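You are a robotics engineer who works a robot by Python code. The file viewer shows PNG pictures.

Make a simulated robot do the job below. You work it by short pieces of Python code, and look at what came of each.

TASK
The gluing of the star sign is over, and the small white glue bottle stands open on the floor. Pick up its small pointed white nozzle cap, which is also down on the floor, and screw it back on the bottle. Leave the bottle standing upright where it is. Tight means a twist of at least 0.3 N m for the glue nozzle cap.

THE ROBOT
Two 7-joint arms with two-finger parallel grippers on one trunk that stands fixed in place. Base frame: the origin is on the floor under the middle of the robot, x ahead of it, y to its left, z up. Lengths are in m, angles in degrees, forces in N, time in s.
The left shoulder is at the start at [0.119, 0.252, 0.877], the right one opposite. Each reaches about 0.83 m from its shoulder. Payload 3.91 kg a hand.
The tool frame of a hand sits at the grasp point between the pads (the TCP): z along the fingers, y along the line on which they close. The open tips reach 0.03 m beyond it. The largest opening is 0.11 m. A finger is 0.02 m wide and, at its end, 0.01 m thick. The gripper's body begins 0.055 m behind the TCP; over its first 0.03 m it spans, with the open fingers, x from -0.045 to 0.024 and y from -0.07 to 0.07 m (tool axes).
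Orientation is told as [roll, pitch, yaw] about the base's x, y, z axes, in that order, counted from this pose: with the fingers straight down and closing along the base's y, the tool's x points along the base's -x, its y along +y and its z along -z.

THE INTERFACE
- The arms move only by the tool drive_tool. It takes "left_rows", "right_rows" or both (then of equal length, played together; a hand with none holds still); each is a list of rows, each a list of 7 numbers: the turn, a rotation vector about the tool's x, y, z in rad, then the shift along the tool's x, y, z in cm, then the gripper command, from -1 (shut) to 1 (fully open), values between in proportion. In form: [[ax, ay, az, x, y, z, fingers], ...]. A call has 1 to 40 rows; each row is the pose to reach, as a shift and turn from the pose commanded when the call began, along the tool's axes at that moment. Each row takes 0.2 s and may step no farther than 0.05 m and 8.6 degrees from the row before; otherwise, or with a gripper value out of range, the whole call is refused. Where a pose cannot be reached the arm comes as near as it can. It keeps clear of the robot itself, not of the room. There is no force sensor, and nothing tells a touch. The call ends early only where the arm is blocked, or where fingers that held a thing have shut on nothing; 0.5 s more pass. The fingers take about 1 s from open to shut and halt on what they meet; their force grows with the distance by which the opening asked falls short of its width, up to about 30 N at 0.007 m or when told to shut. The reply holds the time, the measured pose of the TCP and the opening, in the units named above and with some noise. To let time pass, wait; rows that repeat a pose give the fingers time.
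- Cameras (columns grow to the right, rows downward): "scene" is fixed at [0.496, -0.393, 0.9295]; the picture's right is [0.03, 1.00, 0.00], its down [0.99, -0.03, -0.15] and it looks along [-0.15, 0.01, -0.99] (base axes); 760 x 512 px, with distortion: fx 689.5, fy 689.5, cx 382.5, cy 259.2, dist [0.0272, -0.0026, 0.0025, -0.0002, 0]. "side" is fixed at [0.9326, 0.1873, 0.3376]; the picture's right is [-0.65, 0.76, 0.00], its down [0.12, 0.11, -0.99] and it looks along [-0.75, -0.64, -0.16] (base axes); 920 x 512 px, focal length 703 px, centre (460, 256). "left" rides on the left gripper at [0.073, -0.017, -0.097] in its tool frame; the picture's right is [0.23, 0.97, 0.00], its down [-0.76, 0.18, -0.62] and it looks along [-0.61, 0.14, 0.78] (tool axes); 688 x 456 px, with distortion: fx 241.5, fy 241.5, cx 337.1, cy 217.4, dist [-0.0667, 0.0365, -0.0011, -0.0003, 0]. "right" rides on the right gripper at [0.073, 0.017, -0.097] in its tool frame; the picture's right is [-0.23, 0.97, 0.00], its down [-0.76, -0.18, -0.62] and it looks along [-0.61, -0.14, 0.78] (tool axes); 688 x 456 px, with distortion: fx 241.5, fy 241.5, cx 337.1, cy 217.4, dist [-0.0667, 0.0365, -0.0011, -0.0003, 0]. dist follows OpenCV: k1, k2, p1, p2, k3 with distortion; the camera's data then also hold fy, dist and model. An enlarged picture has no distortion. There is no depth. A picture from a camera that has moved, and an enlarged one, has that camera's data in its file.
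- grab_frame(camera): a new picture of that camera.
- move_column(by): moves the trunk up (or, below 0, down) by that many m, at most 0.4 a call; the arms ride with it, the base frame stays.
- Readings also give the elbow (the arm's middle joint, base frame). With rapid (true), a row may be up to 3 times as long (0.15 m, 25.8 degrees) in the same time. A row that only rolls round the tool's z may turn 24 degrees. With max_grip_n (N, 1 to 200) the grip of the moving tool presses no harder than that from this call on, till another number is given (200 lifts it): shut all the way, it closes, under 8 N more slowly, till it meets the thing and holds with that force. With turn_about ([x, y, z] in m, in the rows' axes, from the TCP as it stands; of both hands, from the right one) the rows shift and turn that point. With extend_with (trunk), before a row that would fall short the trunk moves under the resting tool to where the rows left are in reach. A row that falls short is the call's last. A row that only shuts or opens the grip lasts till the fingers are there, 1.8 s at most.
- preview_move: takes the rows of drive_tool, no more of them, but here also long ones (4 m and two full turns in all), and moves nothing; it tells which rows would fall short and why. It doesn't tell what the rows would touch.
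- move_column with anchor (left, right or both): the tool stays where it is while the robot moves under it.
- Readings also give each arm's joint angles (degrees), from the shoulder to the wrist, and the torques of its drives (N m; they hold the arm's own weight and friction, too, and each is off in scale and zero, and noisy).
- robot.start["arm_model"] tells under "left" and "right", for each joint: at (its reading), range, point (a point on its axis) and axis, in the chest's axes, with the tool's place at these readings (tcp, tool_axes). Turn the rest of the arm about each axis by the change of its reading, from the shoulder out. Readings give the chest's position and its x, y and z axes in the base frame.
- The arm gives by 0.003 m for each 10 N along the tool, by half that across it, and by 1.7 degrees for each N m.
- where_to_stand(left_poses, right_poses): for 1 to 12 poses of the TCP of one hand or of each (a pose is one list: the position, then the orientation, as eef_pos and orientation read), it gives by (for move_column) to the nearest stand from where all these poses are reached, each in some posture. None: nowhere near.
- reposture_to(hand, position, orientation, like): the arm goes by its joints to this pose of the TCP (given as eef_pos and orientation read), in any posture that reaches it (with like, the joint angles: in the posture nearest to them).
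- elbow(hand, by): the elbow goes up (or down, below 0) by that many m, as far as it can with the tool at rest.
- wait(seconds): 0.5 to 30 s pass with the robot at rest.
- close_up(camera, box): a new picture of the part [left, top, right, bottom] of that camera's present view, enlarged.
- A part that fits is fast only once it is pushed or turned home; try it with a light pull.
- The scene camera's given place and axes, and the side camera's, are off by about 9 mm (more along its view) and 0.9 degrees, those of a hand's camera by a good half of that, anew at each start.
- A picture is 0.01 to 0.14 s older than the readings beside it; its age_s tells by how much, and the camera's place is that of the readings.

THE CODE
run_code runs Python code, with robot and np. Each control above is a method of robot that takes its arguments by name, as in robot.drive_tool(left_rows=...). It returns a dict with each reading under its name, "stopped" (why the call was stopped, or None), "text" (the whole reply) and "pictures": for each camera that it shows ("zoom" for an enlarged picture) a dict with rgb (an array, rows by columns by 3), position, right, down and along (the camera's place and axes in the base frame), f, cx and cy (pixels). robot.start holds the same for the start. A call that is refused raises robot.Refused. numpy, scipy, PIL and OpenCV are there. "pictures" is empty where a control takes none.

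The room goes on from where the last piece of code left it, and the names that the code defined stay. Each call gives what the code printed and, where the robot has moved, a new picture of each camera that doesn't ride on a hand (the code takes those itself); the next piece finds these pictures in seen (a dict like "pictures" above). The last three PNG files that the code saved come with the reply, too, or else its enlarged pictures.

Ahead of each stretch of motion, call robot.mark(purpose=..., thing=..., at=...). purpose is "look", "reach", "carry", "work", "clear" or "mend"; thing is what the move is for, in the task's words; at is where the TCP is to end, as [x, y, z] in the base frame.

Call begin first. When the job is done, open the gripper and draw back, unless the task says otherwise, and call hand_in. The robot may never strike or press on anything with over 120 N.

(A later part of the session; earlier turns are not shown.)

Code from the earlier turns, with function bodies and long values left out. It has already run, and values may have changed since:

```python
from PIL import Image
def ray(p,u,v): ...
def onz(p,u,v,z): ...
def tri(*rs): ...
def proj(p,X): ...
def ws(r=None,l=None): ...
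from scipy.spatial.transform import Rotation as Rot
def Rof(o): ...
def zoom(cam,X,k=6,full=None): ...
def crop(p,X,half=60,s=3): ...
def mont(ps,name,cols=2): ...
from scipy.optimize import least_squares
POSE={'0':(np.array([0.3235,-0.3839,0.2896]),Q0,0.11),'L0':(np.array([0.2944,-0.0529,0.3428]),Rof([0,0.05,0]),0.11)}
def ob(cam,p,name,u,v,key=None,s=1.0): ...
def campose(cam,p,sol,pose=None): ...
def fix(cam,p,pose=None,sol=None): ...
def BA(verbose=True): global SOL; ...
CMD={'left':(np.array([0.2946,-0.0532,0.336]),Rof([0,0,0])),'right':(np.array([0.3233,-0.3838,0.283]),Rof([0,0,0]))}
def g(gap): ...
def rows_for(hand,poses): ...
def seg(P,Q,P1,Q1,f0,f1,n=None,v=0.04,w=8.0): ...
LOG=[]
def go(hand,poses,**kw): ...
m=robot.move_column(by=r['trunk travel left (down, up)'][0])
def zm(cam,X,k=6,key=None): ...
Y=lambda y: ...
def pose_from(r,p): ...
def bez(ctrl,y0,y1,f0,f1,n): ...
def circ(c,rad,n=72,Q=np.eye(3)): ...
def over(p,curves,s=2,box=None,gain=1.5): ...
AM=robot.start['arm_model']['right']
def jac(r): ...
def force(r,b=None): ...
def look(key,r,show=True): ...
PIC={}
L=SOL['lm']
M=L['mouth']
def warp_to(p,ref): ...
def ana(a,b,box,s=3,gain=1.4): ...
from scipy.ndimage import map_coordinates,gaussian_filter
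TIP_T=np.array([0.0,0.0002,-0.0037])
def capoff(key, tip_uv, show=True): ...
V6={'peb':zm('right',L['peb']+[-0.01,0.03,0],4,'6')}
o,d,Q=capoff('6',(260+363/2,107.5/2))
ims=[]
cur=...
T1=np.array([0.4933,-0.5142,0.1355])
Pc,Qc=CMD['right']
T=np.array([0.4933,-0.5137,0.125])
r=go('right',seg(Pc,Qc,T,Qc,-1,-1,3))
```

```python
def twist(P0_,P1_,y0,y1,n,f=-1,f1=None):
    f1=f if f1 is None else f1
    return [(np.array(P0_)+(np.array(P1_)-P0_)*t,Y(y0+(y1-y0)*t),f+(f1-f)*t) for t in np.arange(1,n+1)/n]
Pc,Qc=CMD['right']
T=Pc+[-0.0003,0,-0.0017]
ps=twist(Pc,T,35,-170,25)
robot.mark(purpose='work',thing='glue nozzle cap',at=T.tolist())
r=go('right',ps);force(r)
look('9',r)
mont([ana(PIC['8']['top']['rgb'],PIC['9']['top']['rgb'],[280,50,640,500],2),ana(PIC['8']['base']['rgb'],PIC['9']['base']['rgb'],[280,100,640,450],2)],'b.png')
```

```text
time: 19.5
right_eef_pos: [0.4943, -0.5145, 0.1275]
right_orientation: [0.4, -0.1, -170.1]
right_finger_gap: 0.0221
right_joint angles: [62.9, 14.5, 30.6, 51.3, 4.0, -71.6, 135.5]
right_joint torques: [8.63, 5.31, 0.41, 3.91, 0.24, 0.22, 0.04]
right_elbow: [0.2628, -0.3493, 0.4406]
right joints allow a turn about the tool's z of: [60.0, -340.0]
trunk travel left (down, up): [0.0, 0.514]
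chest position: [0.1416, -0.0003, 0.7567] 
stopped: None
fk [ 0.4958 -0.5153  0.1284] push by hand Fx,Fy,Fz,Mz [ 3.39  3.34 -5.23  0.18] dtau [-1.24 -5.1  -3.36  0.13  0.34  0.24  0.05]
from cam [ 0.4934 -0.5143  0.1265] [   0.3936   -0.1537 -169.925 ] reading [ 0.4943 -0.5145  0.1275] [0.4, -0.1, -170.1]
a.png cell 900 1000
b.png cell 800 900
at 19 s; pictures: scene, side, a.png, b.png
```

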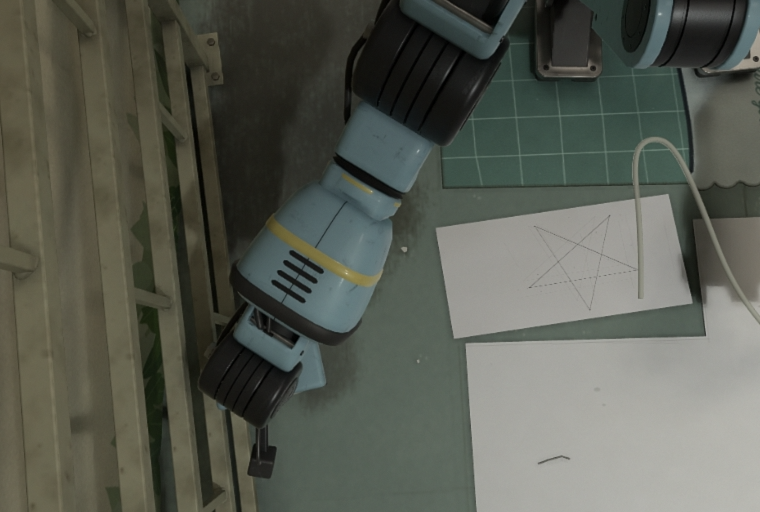

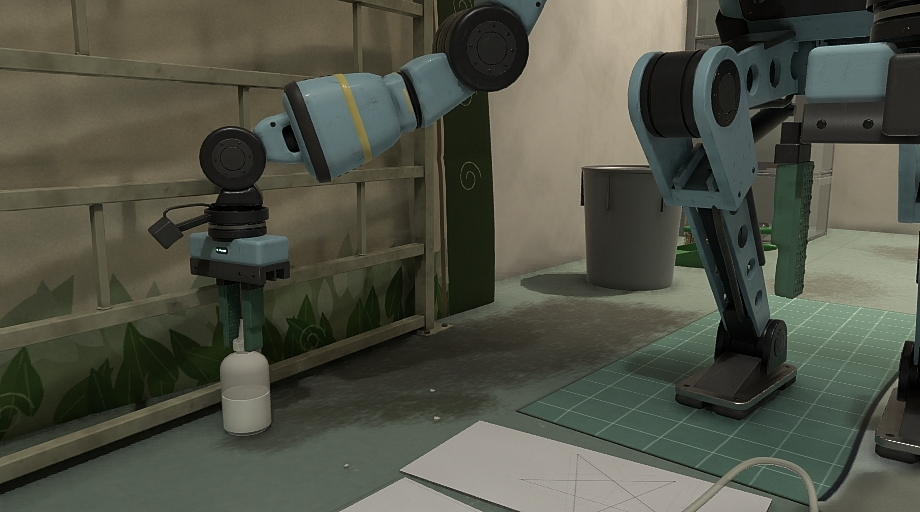

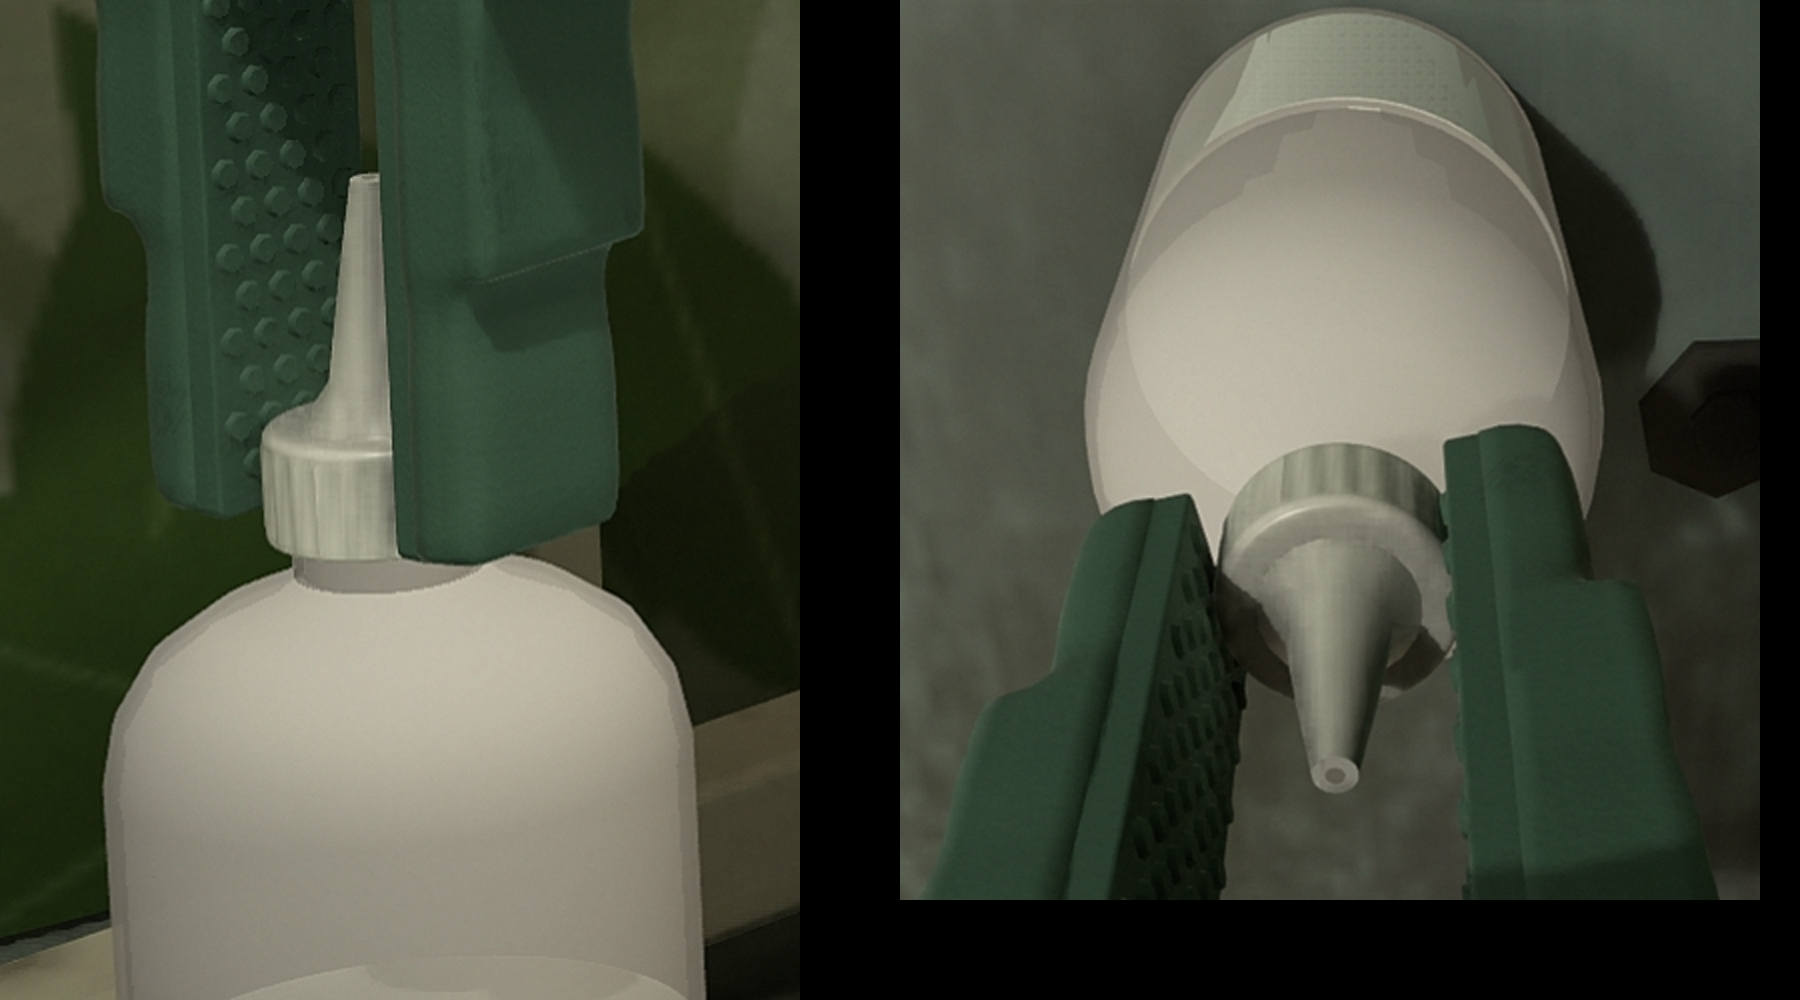

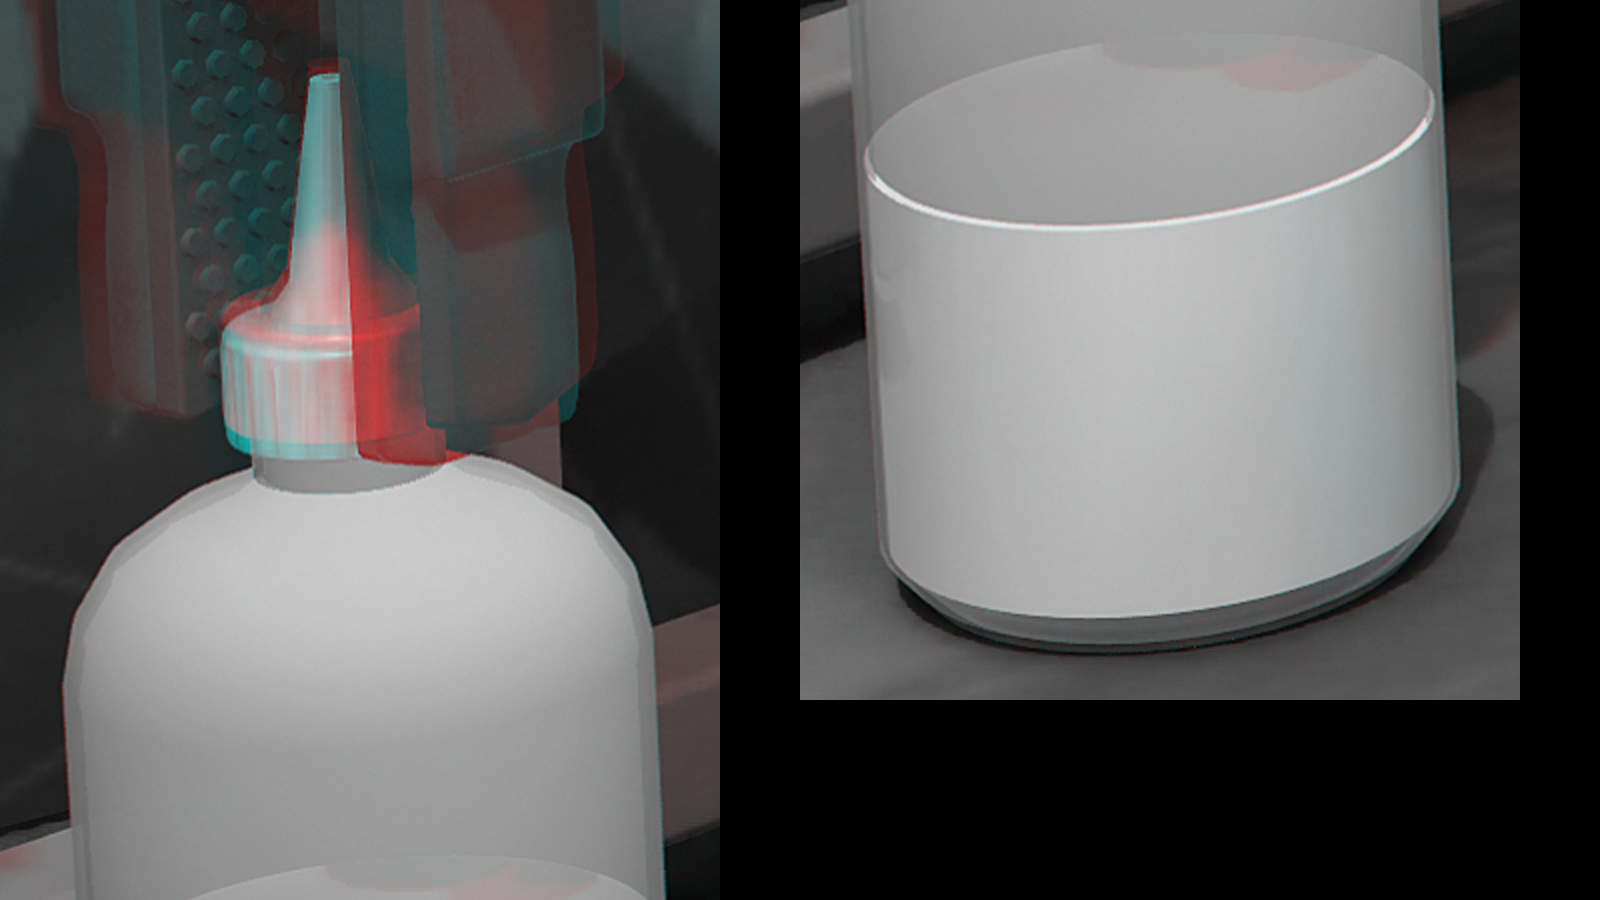

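```python
Pc,Qc=CMD['right']
N=np.array([0.4937,-0.5141,0.129])
GO=g(0.034)
ps=seg(Pc,Qc,N,Qc,-1,-1,1)+[(N,Qc,GO)]+twist(N,N,-170,35,10,GO)
robot.mark(purpose='reach',thing='glue nozzle cap',at=N.tolist())
r=go('right',ps);force(r)
look('10',r)
mont([ana(PIC['9']['top']['rgb'],PIC['10']['top']['rgb'],[280,50,640,500],2),ana(PIC['9']['base']['rgb'],PIC['10']['base']['rgb'],[280,100,640,450],2)],'b.png')
```

```text
time: 22.5
right_eef_pos: [0.4942, -0.5134, 0.129]
right_orientation: [-0.3, -0.1, 35.1]
right_finger_gap: 0.0339
right_joint angles: [59.2, 35.5, -15.5, 52.3, 42.3, -62.8, -46.9]
right_joint torques: [10.03, 10.9, 4.06, 4.03, 0.0, 0.07, 0.06]
right_elbow: [0.2384, -0.4363, 0.4796]
right joints allow a turn about the tool's z of: [270.0, -130.0]
trunk travel left (down, up): [0.0, 0.514]
chest position: [0.1419, -0.0006, 0.7565] 
stopped: None
fk [ 0.4938 -0.514   0.1284] push by hand Fx,Fy,Fz,Mz [ 0.3  -0.05  0.85 -0.08] dtau [0.16 0.49 0.29 0.25 0.1  0.09 0.07]
from cam [ 0.4932 -0.5122  0.1272] [-0.2495 -0.0541 35.2058] reading [ 0.4942 -0.5134  0.129 ] [-0.3, -0.1, 35.1]
a.png cell 900 1000
b.png cell 800 900
at 22 s; pictures: scene, side, a.png, b.png
```

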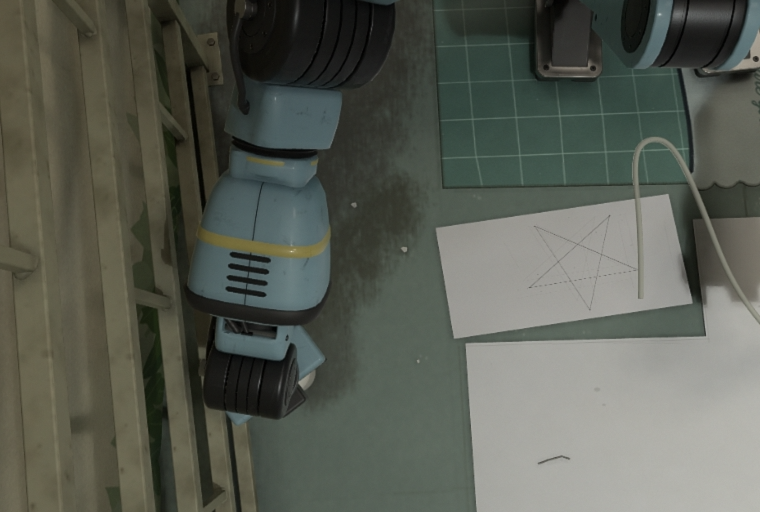

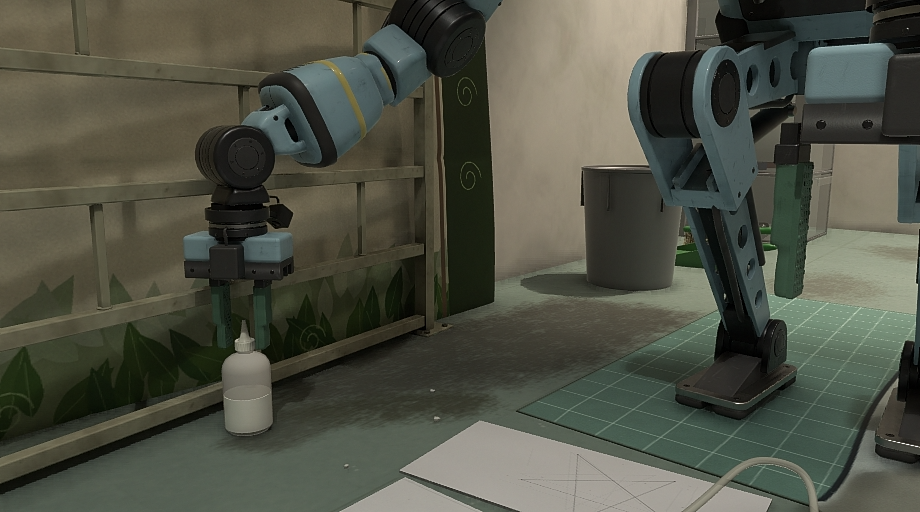

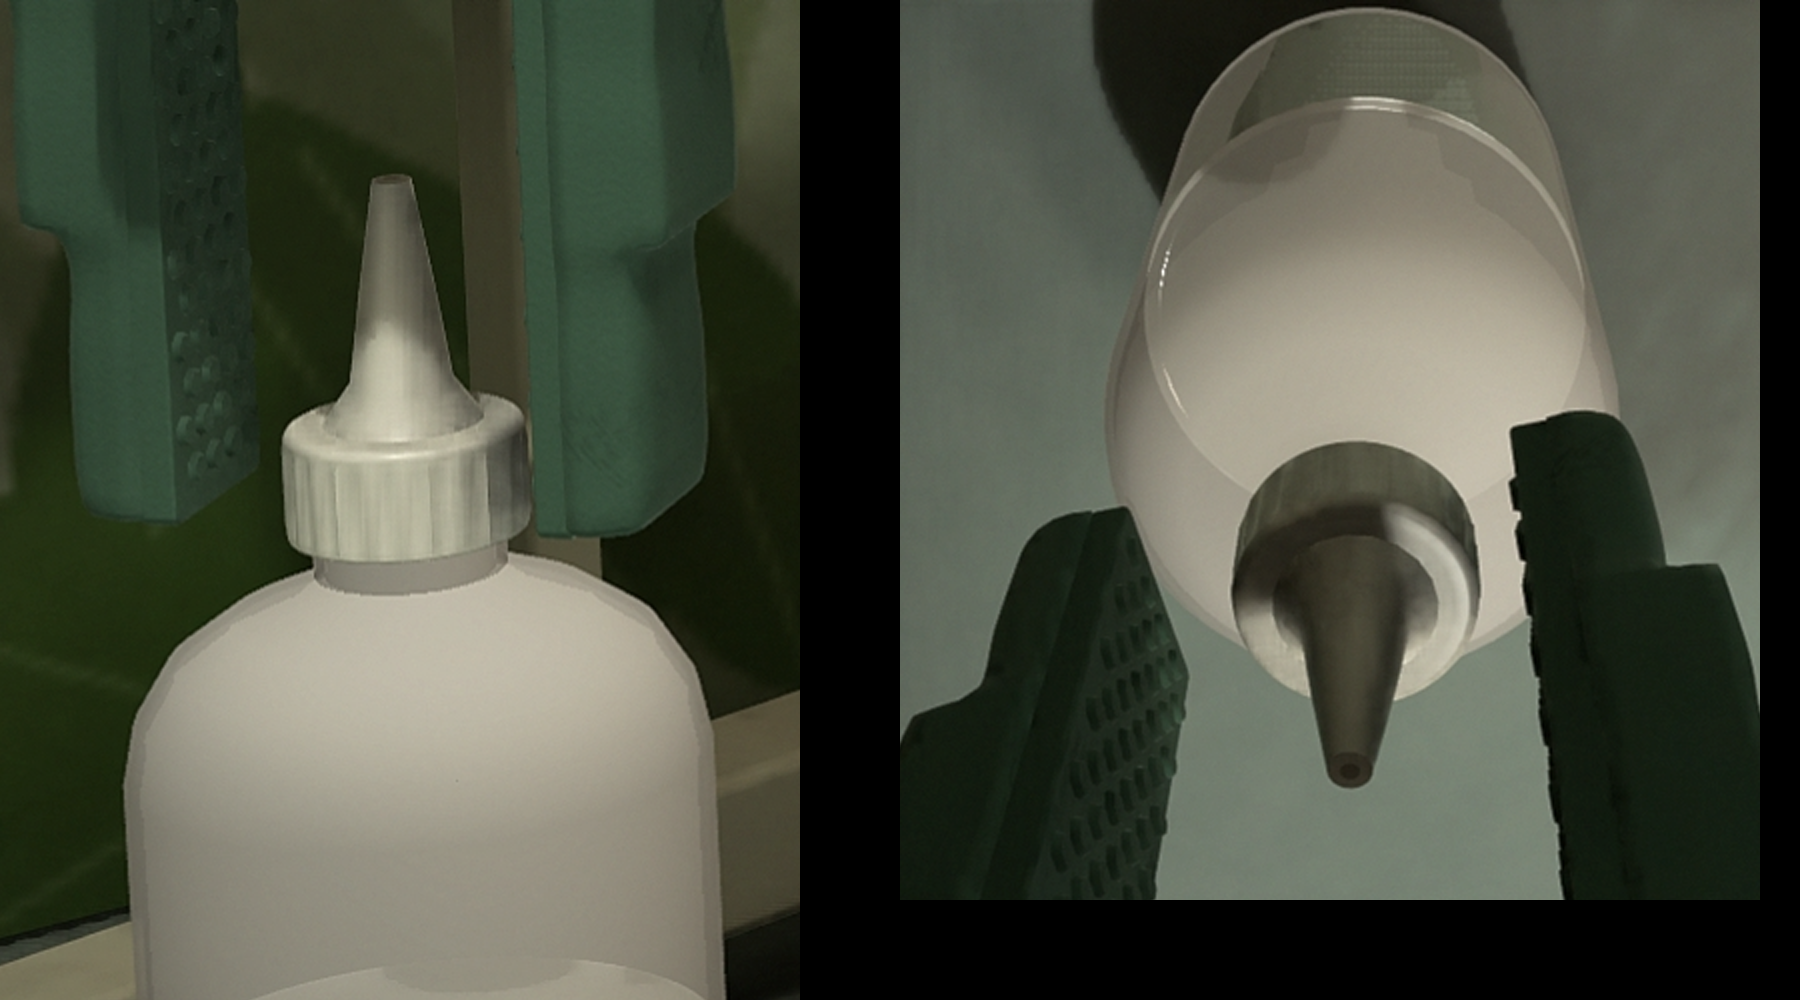

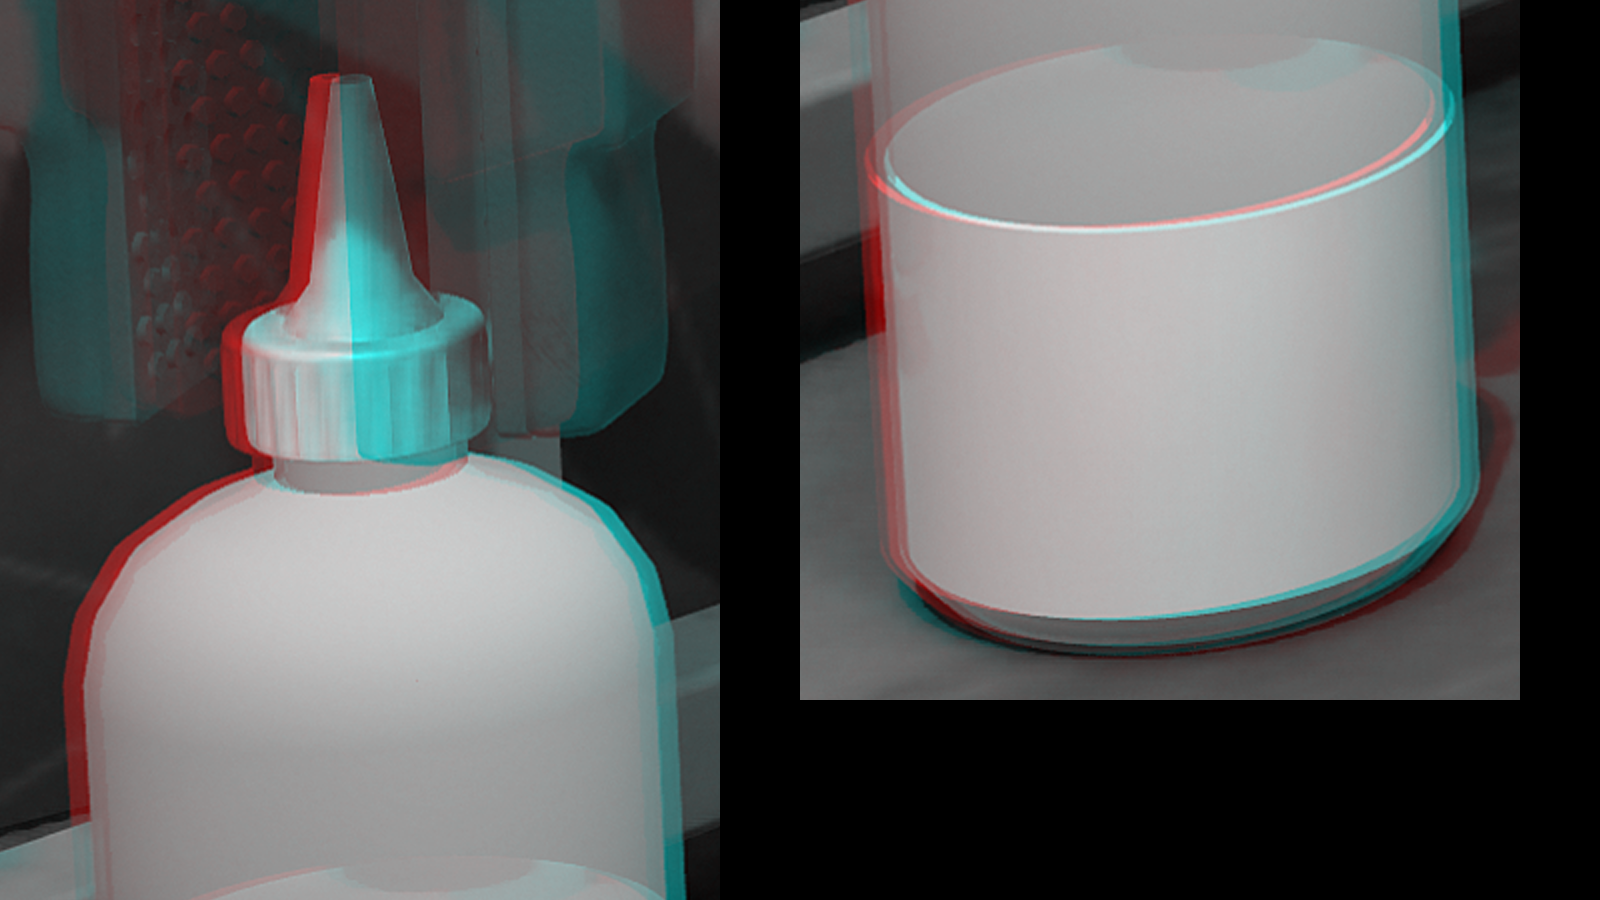

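```python
def chain(r):
    q=np.array(r['right_joint angles']);p=np.array(AM['point'],float);ax=np.array(AM['axis'],float);Rs=[];Ra=Rot.identity()
    for i in range(7):
        Rr=Rot.from_rotvec(ax[i]/np.linalg.norm(ax[i])*np.radians(q[i]-AM['at'][i]));o=p[i].copy()
        if i<6: p[i+1:]=Rr.apply(p[i+1:]-o)+o;ax[i+1:]=Rr.apply(ax[i+1:])
        Ra=Rr*Ra;Rs.append(Ra)
    return p,ax,Rs,np.array(r['chest axes'])@[0,0,1.]
def greg(r):
    p,ax,Rs,up=chain(r);tx=Rs[6].apply(np.array(AM['tool_axes'])[0]);tz=Rs[6].apply(np.array(AM['tool_axes'])[2])
    ms=[(2,(p[1]+p[3])/2),(3,(p[3]+p[5])/2),(6,p[5]+0.08*tz)]
    cols=[[np.cross(ax[j],c-p[j])@up*9.81 if j<=l else 0 for j in range(7)] for l,c in ms]
    cols.append([np.cross(ax[j],tx)@up*9.81*0.01 for j in range(7)])
    return np.hstack([np.array(cols).T,np.eye(7)])
FREE=[robot.start,m,LOG[0],LOG[1],LOG[3],PIC['6']['r'],PIC['7']['r'],PIC['10']['r']]
WT=1/np.array([.4,.4,.25,.25,.08,.08,.05])
A_=np.vstack([greg(x)*WT[:,None] for x in FREE]+[np.diag([.1,.1,.1,2]+list(WT))]);b_=np.concatenate([np.array(x['right_joint torques'])*WT for x in FREE]+[np.zeros(11)])
GP=np.linalg.lstsq(A_,b_,rcond=None)[0];print(GP)
print('rms',np.sqrt(np.mean([(np.array(x['right_joint torques'])-greg(x)@GP)**2 for x in FREE],0)))
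def force(r):
    J,p=jac(r);d=np.array(r['right_joint torques'])-greg(r)@GP
    Jc=J[:3]+np.cross(J[3:].T,[0,0,-0.027]).T
    F=np.linalg.lstsq(np.vstack([Jc,-J[5]]).T*WT[:,None],d*WT,rcond=None)[0]
    print('push Fx,Fy,Fz, cw twist',F.round(2),'dtau',d.round(2));return F
for k in ('5','8','9'): force(PIC[k]['r'])
Pc,Qc=CMD['right']
N=Pc+[-0.0007,0.0009,0]
RAD=np.array([0.85,-0.53,0])
T=N-0.0026*RAD-[0,0,0.008]
ps=[(N,Qc,g(0.03)),(N,Qc,-1)]+twist(N,T,35,3,4)+twist(T,T,3,-21,3)
robot.mark(purpose='work',thing='glue nozzle cap',at=T.tolist())
r=go('right',ps);force(r)
look('11',r)
def cmp(a,b): mont([ana(PIC[a]['top']['rgb'],PIC[b]['top']['rgb'],[280,50,640,500],2),ana(PIC[a]['base']['rgb'],PIC[b]['base']['rgb'],[280,100,640,450],2)],'b.png')
cmp('10','11')
```

```text
[ 3.2993  2.3131  1.0158  0.207   0.2742 -0.0683  0.0604 -0.1471 -0.0661
 -0.0114  0.0067]
rms [0.3153 0.3503 0.1651 0.1837 0.0572 0.0812 0.0509]
push Fx,Fy,Fz, cw twist [ 2.15 -0.42 -9.77 -0.02] dtau [-1.74 -2.37 -1.53 -0.98 -0.07  0.47  0.01]
push Fx,Fy,Fz, cw twist [  2.43   0.47 -11.89   0.04] dtau [-3.27 -3.03 -1.3  -1.13  0.28  0.55  0.02]
push Fx,Fy,Fz, cw twist [ 1.55  0.46 -8.41  0.04] dtau [-1.93 -2.6  -0.11 -1.97  0.3   0.21  0.03]
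time: 24.8
right_eef_pos: [0.4947, -0.5124, 0.1292]
right_orientation: [0.0, -0.2, -21.0]
right_finger_gap: 0.0221
right_joint angles: [58.4, 30.3, -3.8, 51.8, 33.7, -66.0, 4.0]
right_joint torques: [4.59, 6.59, 1.39, 1.39, -0.34, -0.08, 0.04]
right_elbow: [0.2376, -0.4199, 0.464]
right joints allow a turn about the tool's z of: [210.0, -190.0]
trunk travel left (down, up): [0.0, 0.514]
chest position: [0.1418, 0.0009, 0.7563] 
stopped: None
push Fx,Fy,Fz, cw twist [ -0.42  -0.93 -14.25   0.01] dtau [-5.19 -3.31 -1.82 -3.18 -0.28 -0.05  0.03]
from cam [ 0.4926 -0.5132  0.1281] [  0.156   -0.3282 -20.9978] reading [ 0.4947 -0.5124  0.1292] [0.0, -0.2, -21.0]
a.png cell 900 1000
b.png cell 800 900
at 25 s; pictures: scene, side, a.png, b.png
```

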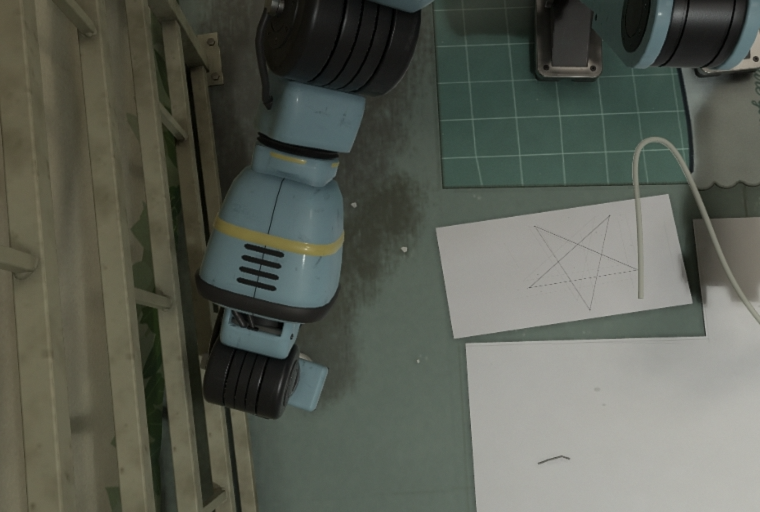

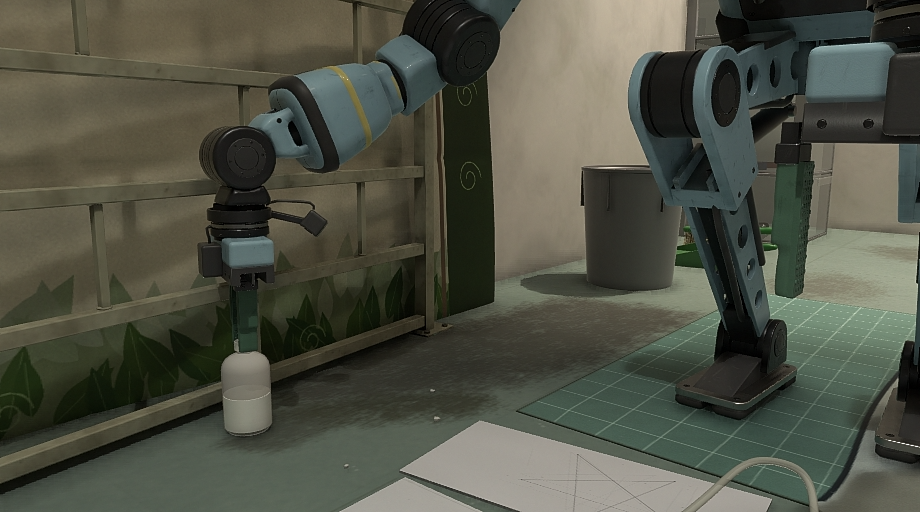

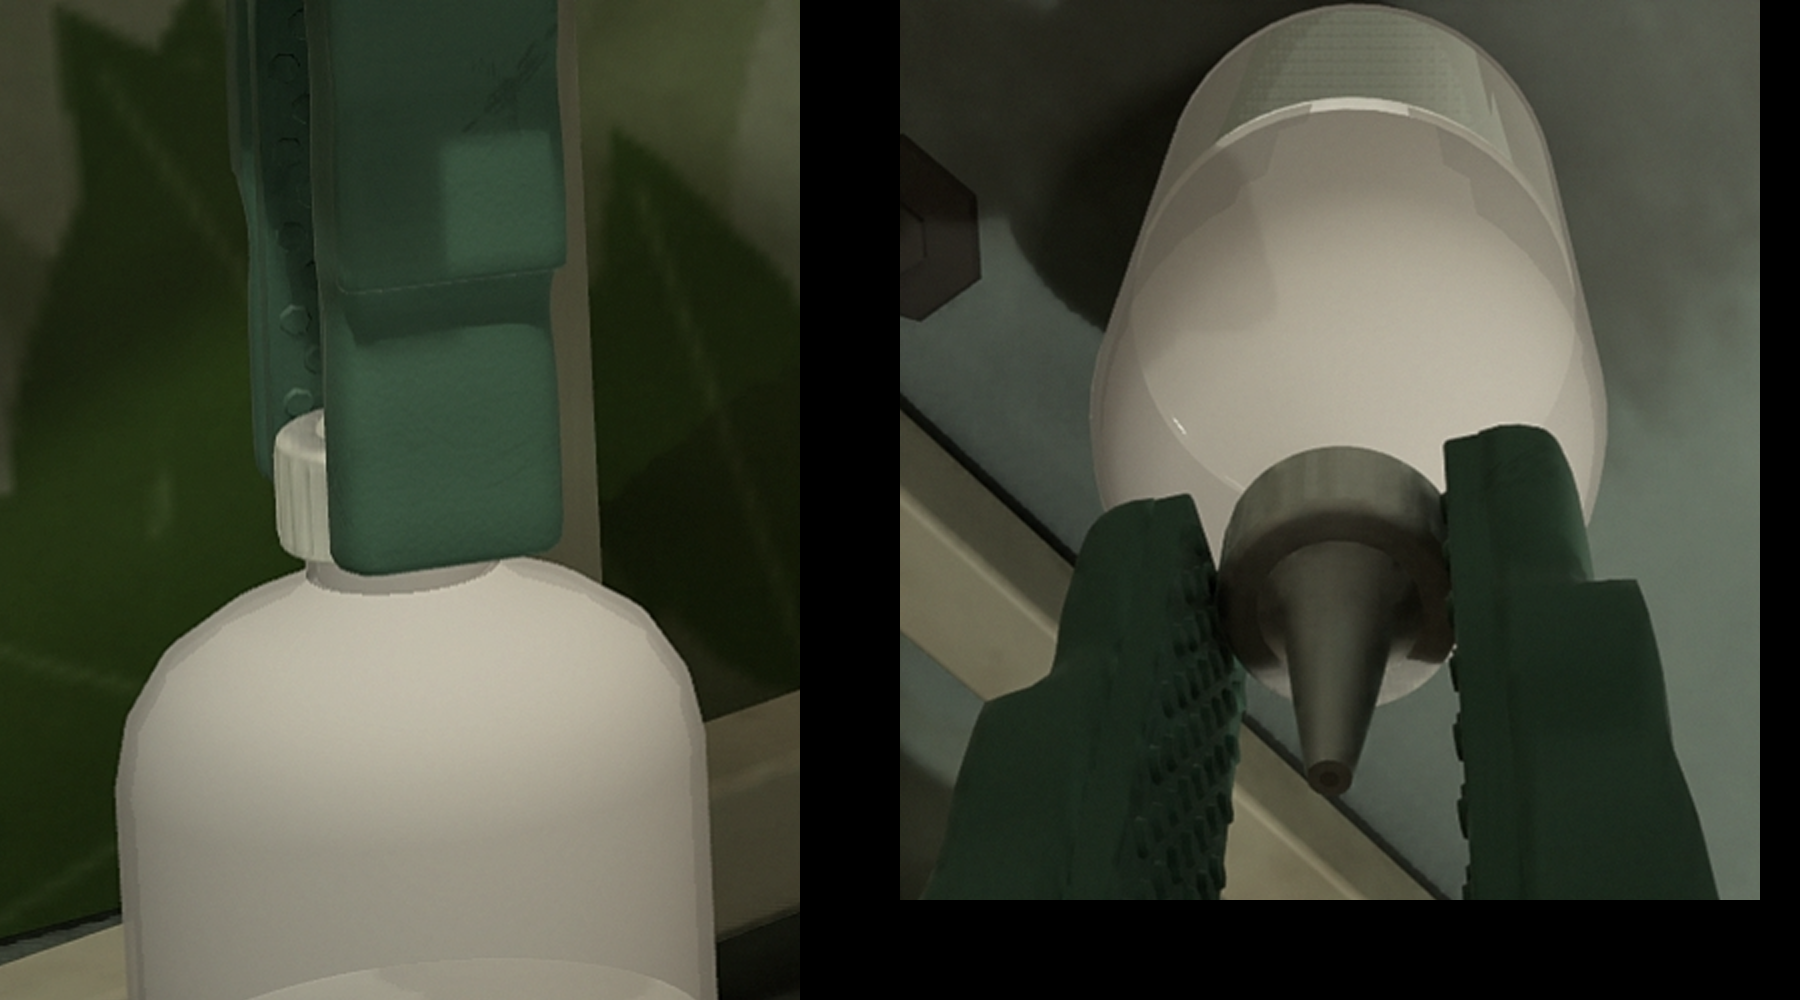

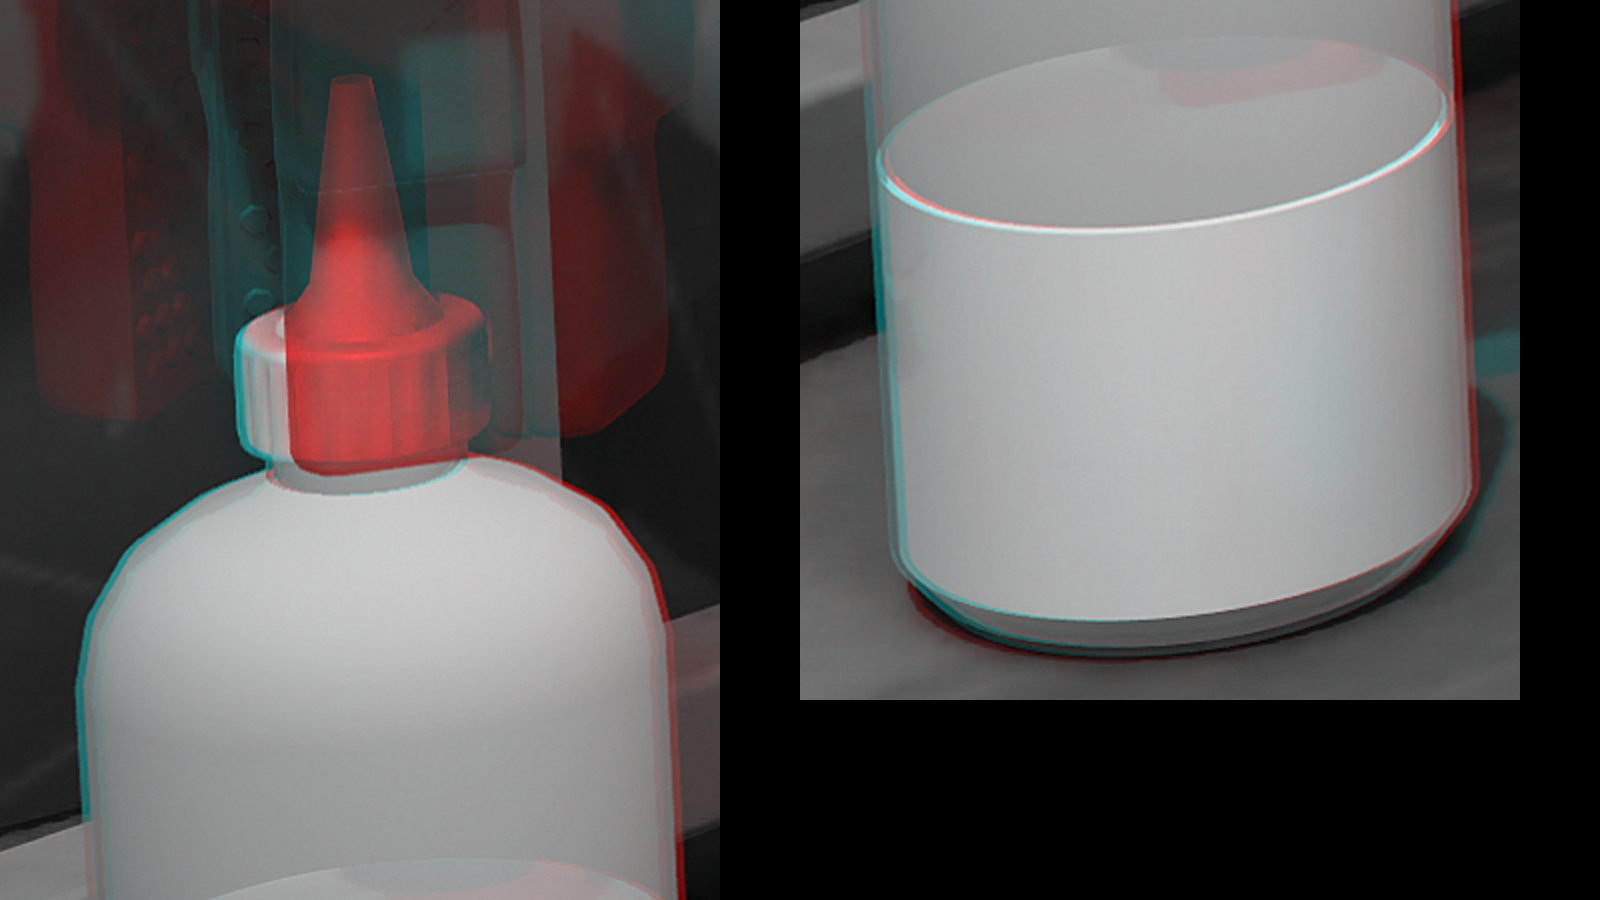

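```python
def ring(p,c,r0,th,w=0.0012,sign=-1):
    gimg=gaussian_filter(p['rgb'].astype(float).mean(2),0.7)
    rr=np.linspace(r0-w,r0+w,81);out=[]
    X=np.array(c)+np.stack([np.outer(np.cos(th),rr),np.outer(np.sin(th),rr),np.zeros((len(th),81))],2)
    uv=proj(p,X.reshape(-1,3));v=map_coordinates(gimg,[uv[:,1]-.5,uv[:,0]-.5],order=3,mode='nearest').reshape(len(th),81)
    G=sign*np.gradient(v,axis=1)
    for gr in G:
        i=np.argmax(gr);k=np.clip(gr-0.4*gr[i],0,None)
        a=i
        while a>0 and k[a-1]>0:a-=1
        b=i
        while b<80 and k[b+1]>0:b+=1
        out.append((k[a:b+1]@rr[a:b+1])/max(k[a:b+1].sum(),1e-9))
    return np.array(out),v
def spec(th,rv,Ns,deg=5):
    t=(th-th.mean());out=[]
    for n in Ns:
        A=np.column_stack([t**k for k in range(deg+1)]+[np.cos(n*th),np.sin(n*th)])
        s=least_squares(lambda x:(A@x-rv*1000),np.linalg.lstsq(A,rv*1000,rcond=None)[0],loss='soft_l1',f_scale=0.05).x
        out.append((n,np.hypot(*s[-2:]),np.degrees(np.arctan2(s[-1],s[-2]))/n%(360/n)))
    return out
strips=[]
for k in ('6','8','9','10','11'):
    p=fix('side',PIC[k]['base']);th=np.radians(np.arange(58-55,58+55,0.25))
    z=0.004;c=onz(p,465,409.5,z)-0.0268*np.array([np.cos(np.radians(58)),np.sin(np.radians(58)),0])
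    rv,v=ring(p,[M[0],M[1],z],0.027,th,0.004);strips.append(v.T)
    sp=sorted(spec(th,rv,[12,16,20,24,28,32,36,40,48,56,64]),key=lambda x:-x[1])[:3];print(k,rv.mean().round(4),np.round(sp,3).tolist())
Image.fromarray(np.clip(np.vstack(strips)*1.5,0,255).astype(np.uint8)).resize((1320,810)).save('a.png')
mont([over(PIC['11']['body'],[],2,None,1.6)],'b.png',1)
```

```text
6 0.0253 [[12.0, 0.091, 26.629], [20.0, 0.066, 1.899], [32.0, 0.064, 5.795]]
8 0.0244 [[12.0, 0.058, 25.993], [16.0, 0.054, 21.996], [20.0, 0.047, 2.637]]
9 0.0245 [[12.0, 0.053, 26.021], [16.0, 0.042, 22.198], [28.0, 0.033, 4.568]]
10 0.0255 [[12.0, 0.081, 27.879], [36.0, 0.047, 8.723], [28.0, 0.042, 8.5]]
11 0.0255 [[32.0, 0.056, 7.477], [12.0, 0.051, 28.871], [36.0, 0.044, 8.456]]
b.png cell 1400 1000
at 25 s; pictures: a.png, b.png
```

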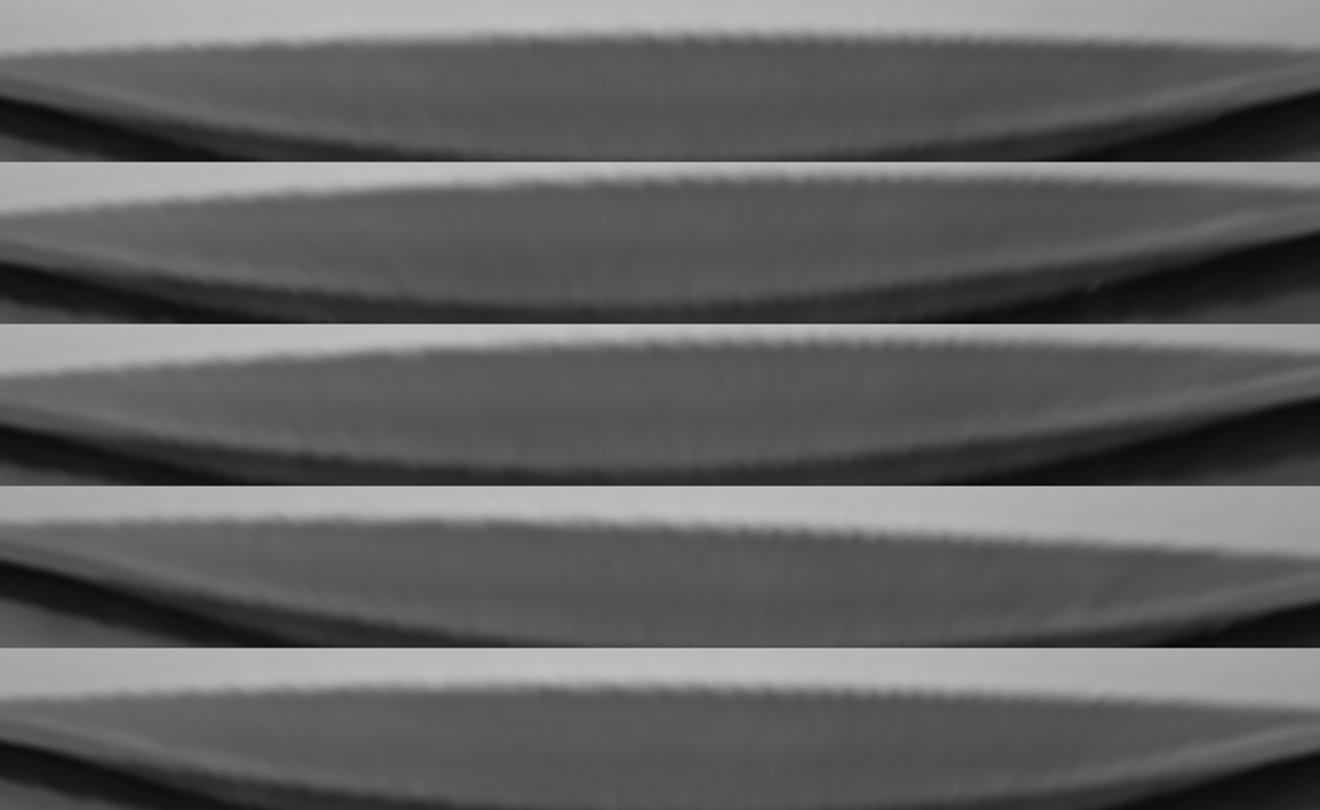

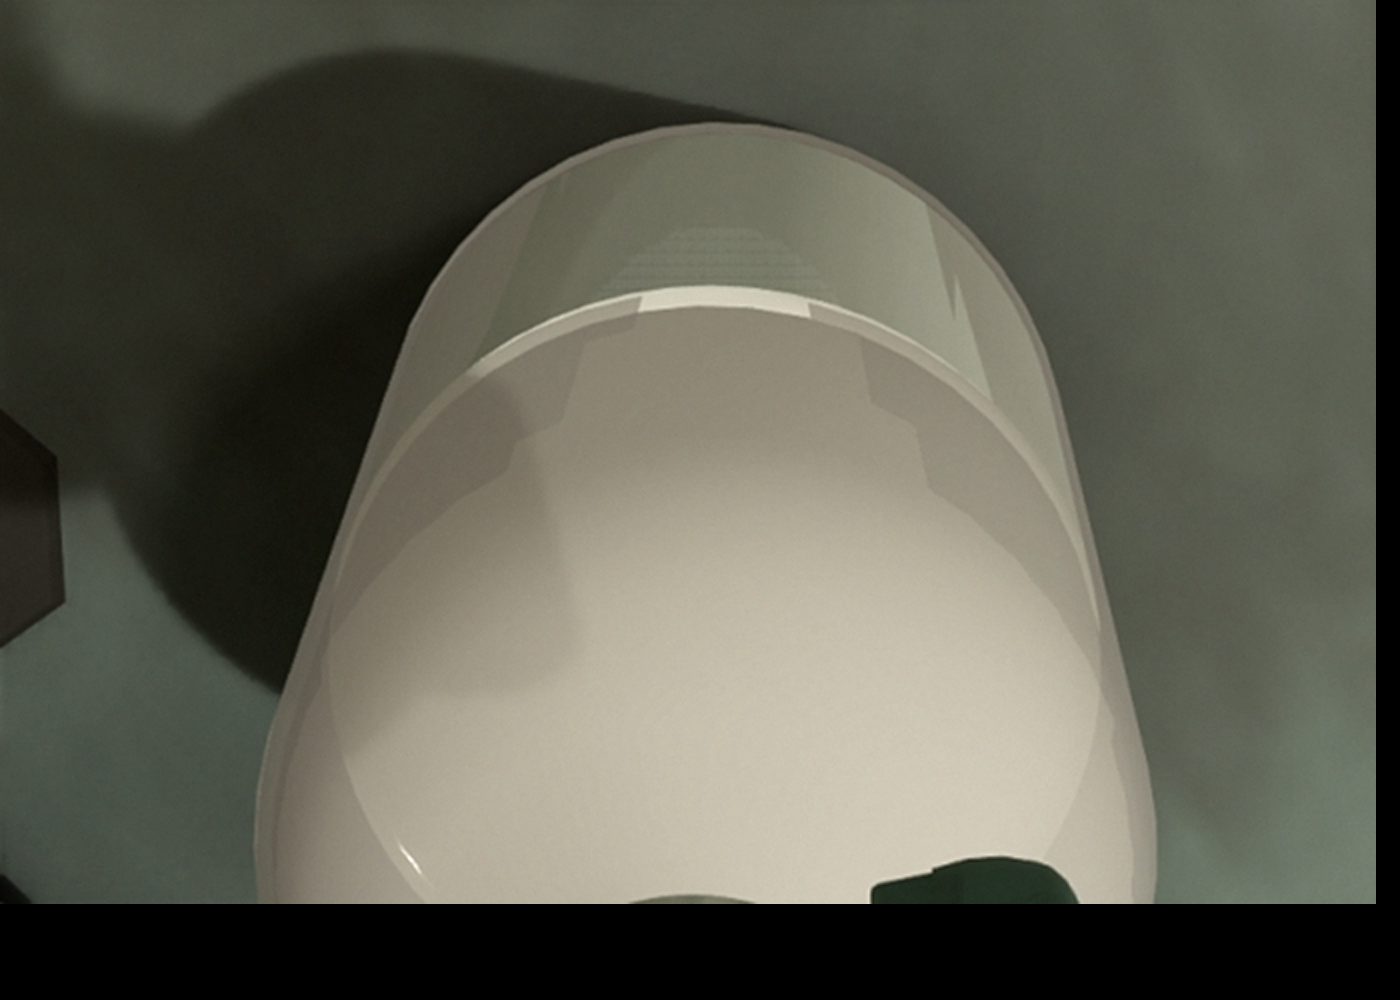

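```python
def unwrap(k,z0=0.045,z1=0.078):
    P,Q,_=PIC[k]['pose'];P=np.array([0,0,PIC[k].get('z',0.1288)])
    p=fix('right',PIC[k]['body'],(P,Q));az=np.arctan2(p['position'][1],p['position'][0])
    # centre from the bottom outline
    c=np.array([0,0,0.004])
    for it in range(2):
        th=az+np.radians(np.arange(-60,60,0.5))
        gi=gaussian_filter(p['rgb'].astype(float).mean(2),0.7)
        th2=np.r_[az+np.radians(np.arange(75,100,1.)),az-np.radians(np.arange(75,100,1.))]
        rv,_=ring(p,[c[0],c[1],0.073],0.0278,th2,0.002)
        lat=np.array([-np.sin(az),np.cos(az),0]);c=c+lat*(np.median(rv[:25])-np.median(rv[25:]))/2
    a0=np.round(np.degrees(az)/10)*10
    th=np.radians(a0+np.arange(-50,50,0.1));zz=np.linspace(z0,z1,160)
    X=np.stack([np.tile(c[0]+0.0268*np.cos(th),(160,1)),np.tile(c[1]+0.0268*np.sin(th),(160,1)),np.tile(zz[:,None],(1,len(th)))],2)
    uv=proj(p,X.reshape(-1,3));v=map_coordinates(gi,[uv[:,1]-.5,uv[:,0]-.5],order=1,mode='nearest').reshape(160,-1)
    G=gaussian_filter(v,(7,3),order=(0,1));s=np.abs(G[25:-8]).max(0)
    from scipy.signal import find_peaks
    pk,_=find_peaks(s,height=0.18,prominence=0.1,distance=30)
    print(k,'cam az %.1f'%np.degrees(az),'c',c[:2],'edges',[(round(float(np.degrees(th[i])),1),round(float(s[i]),2)) for i in pk])
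    return np.clip((v-np.median(v))*5+128,0,255).astype(np.uint8)
PIC['8']['z']=0.1303;PIC['6']['z']=0.1358;PIC['7']['z']=0.1315
Image.fromarray(np.vstack([unwrap(k) for k in ('6','7','8','9','10','11')])).save('a.png')
```

```text
6 cam az -159.8 c [-0.0004  0.0011] edges [(-209.4, 0.19), (-172.5, 0.4), (-165.0, 0.39), (-149.4, 0.41), (-141.8, 0.43)]
7 cam az -159.9 c [-0.0002  0.0006] edges [(-206.8, 0.27), (-200.2, 0.23), (-194.1, 0.2), (-179.1, 0.46), (-172.3, 0.47), (-164.6, 0.35), (-155.2, 0.33), (-149.5, 0.83), (-141.6, 0.57), (-122.4, 0.29)]
8 cam az -159.9 c [-0.0002  0.0006] edges [(-205.8, 0.34), (-200.3, 0.23), (-193.4, 0.19), (-179.0, 0.45), (-172.1, 0.41), (-164.4, 0.38), (-155.0, 0.34), (-149.2, 0.58), (-141.4, 0.55), (-134.5, 0.31), (-119.8, 0.31)]
9 cam az -4.7 c [-0.     -0.0002] edges [(-25.7, 0.43), (-18.3, 0.43), (-11.0, 0.79), (-3.6, 0.59), (4.0, 0.4), (11.8, 0.51), (18.6, 0.46), (49.5, 0.24)]
10 cam az -160.5 c [ 0.0002 -0.0006] edges [(-187.3, 0.39), (-179.6, 0.46), (-175.4, 0.18), (-171.9, 0.85), (-164.5, 0.39), (-158.2, 1.2), (-149.5, 0.54), (-143.0, 0.47), (-136.8, 0.33), (-129.4, 1.05), (-123.5, 0.89), (-119.1, 1.53), (-113.0, 1.84)]
11 cam az 144.0 c [0.0003 0.0004] edges [(118.6, 0.52), (125.5, 0.52), (132.6, 1.86), (141.6, 0.19), (155.2, 2.27), (162.7, 0.48), (166.8, 0.43), (169.8, 0.5), (178.8, 0.67)]
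at 25 s; pictures: a.png
```

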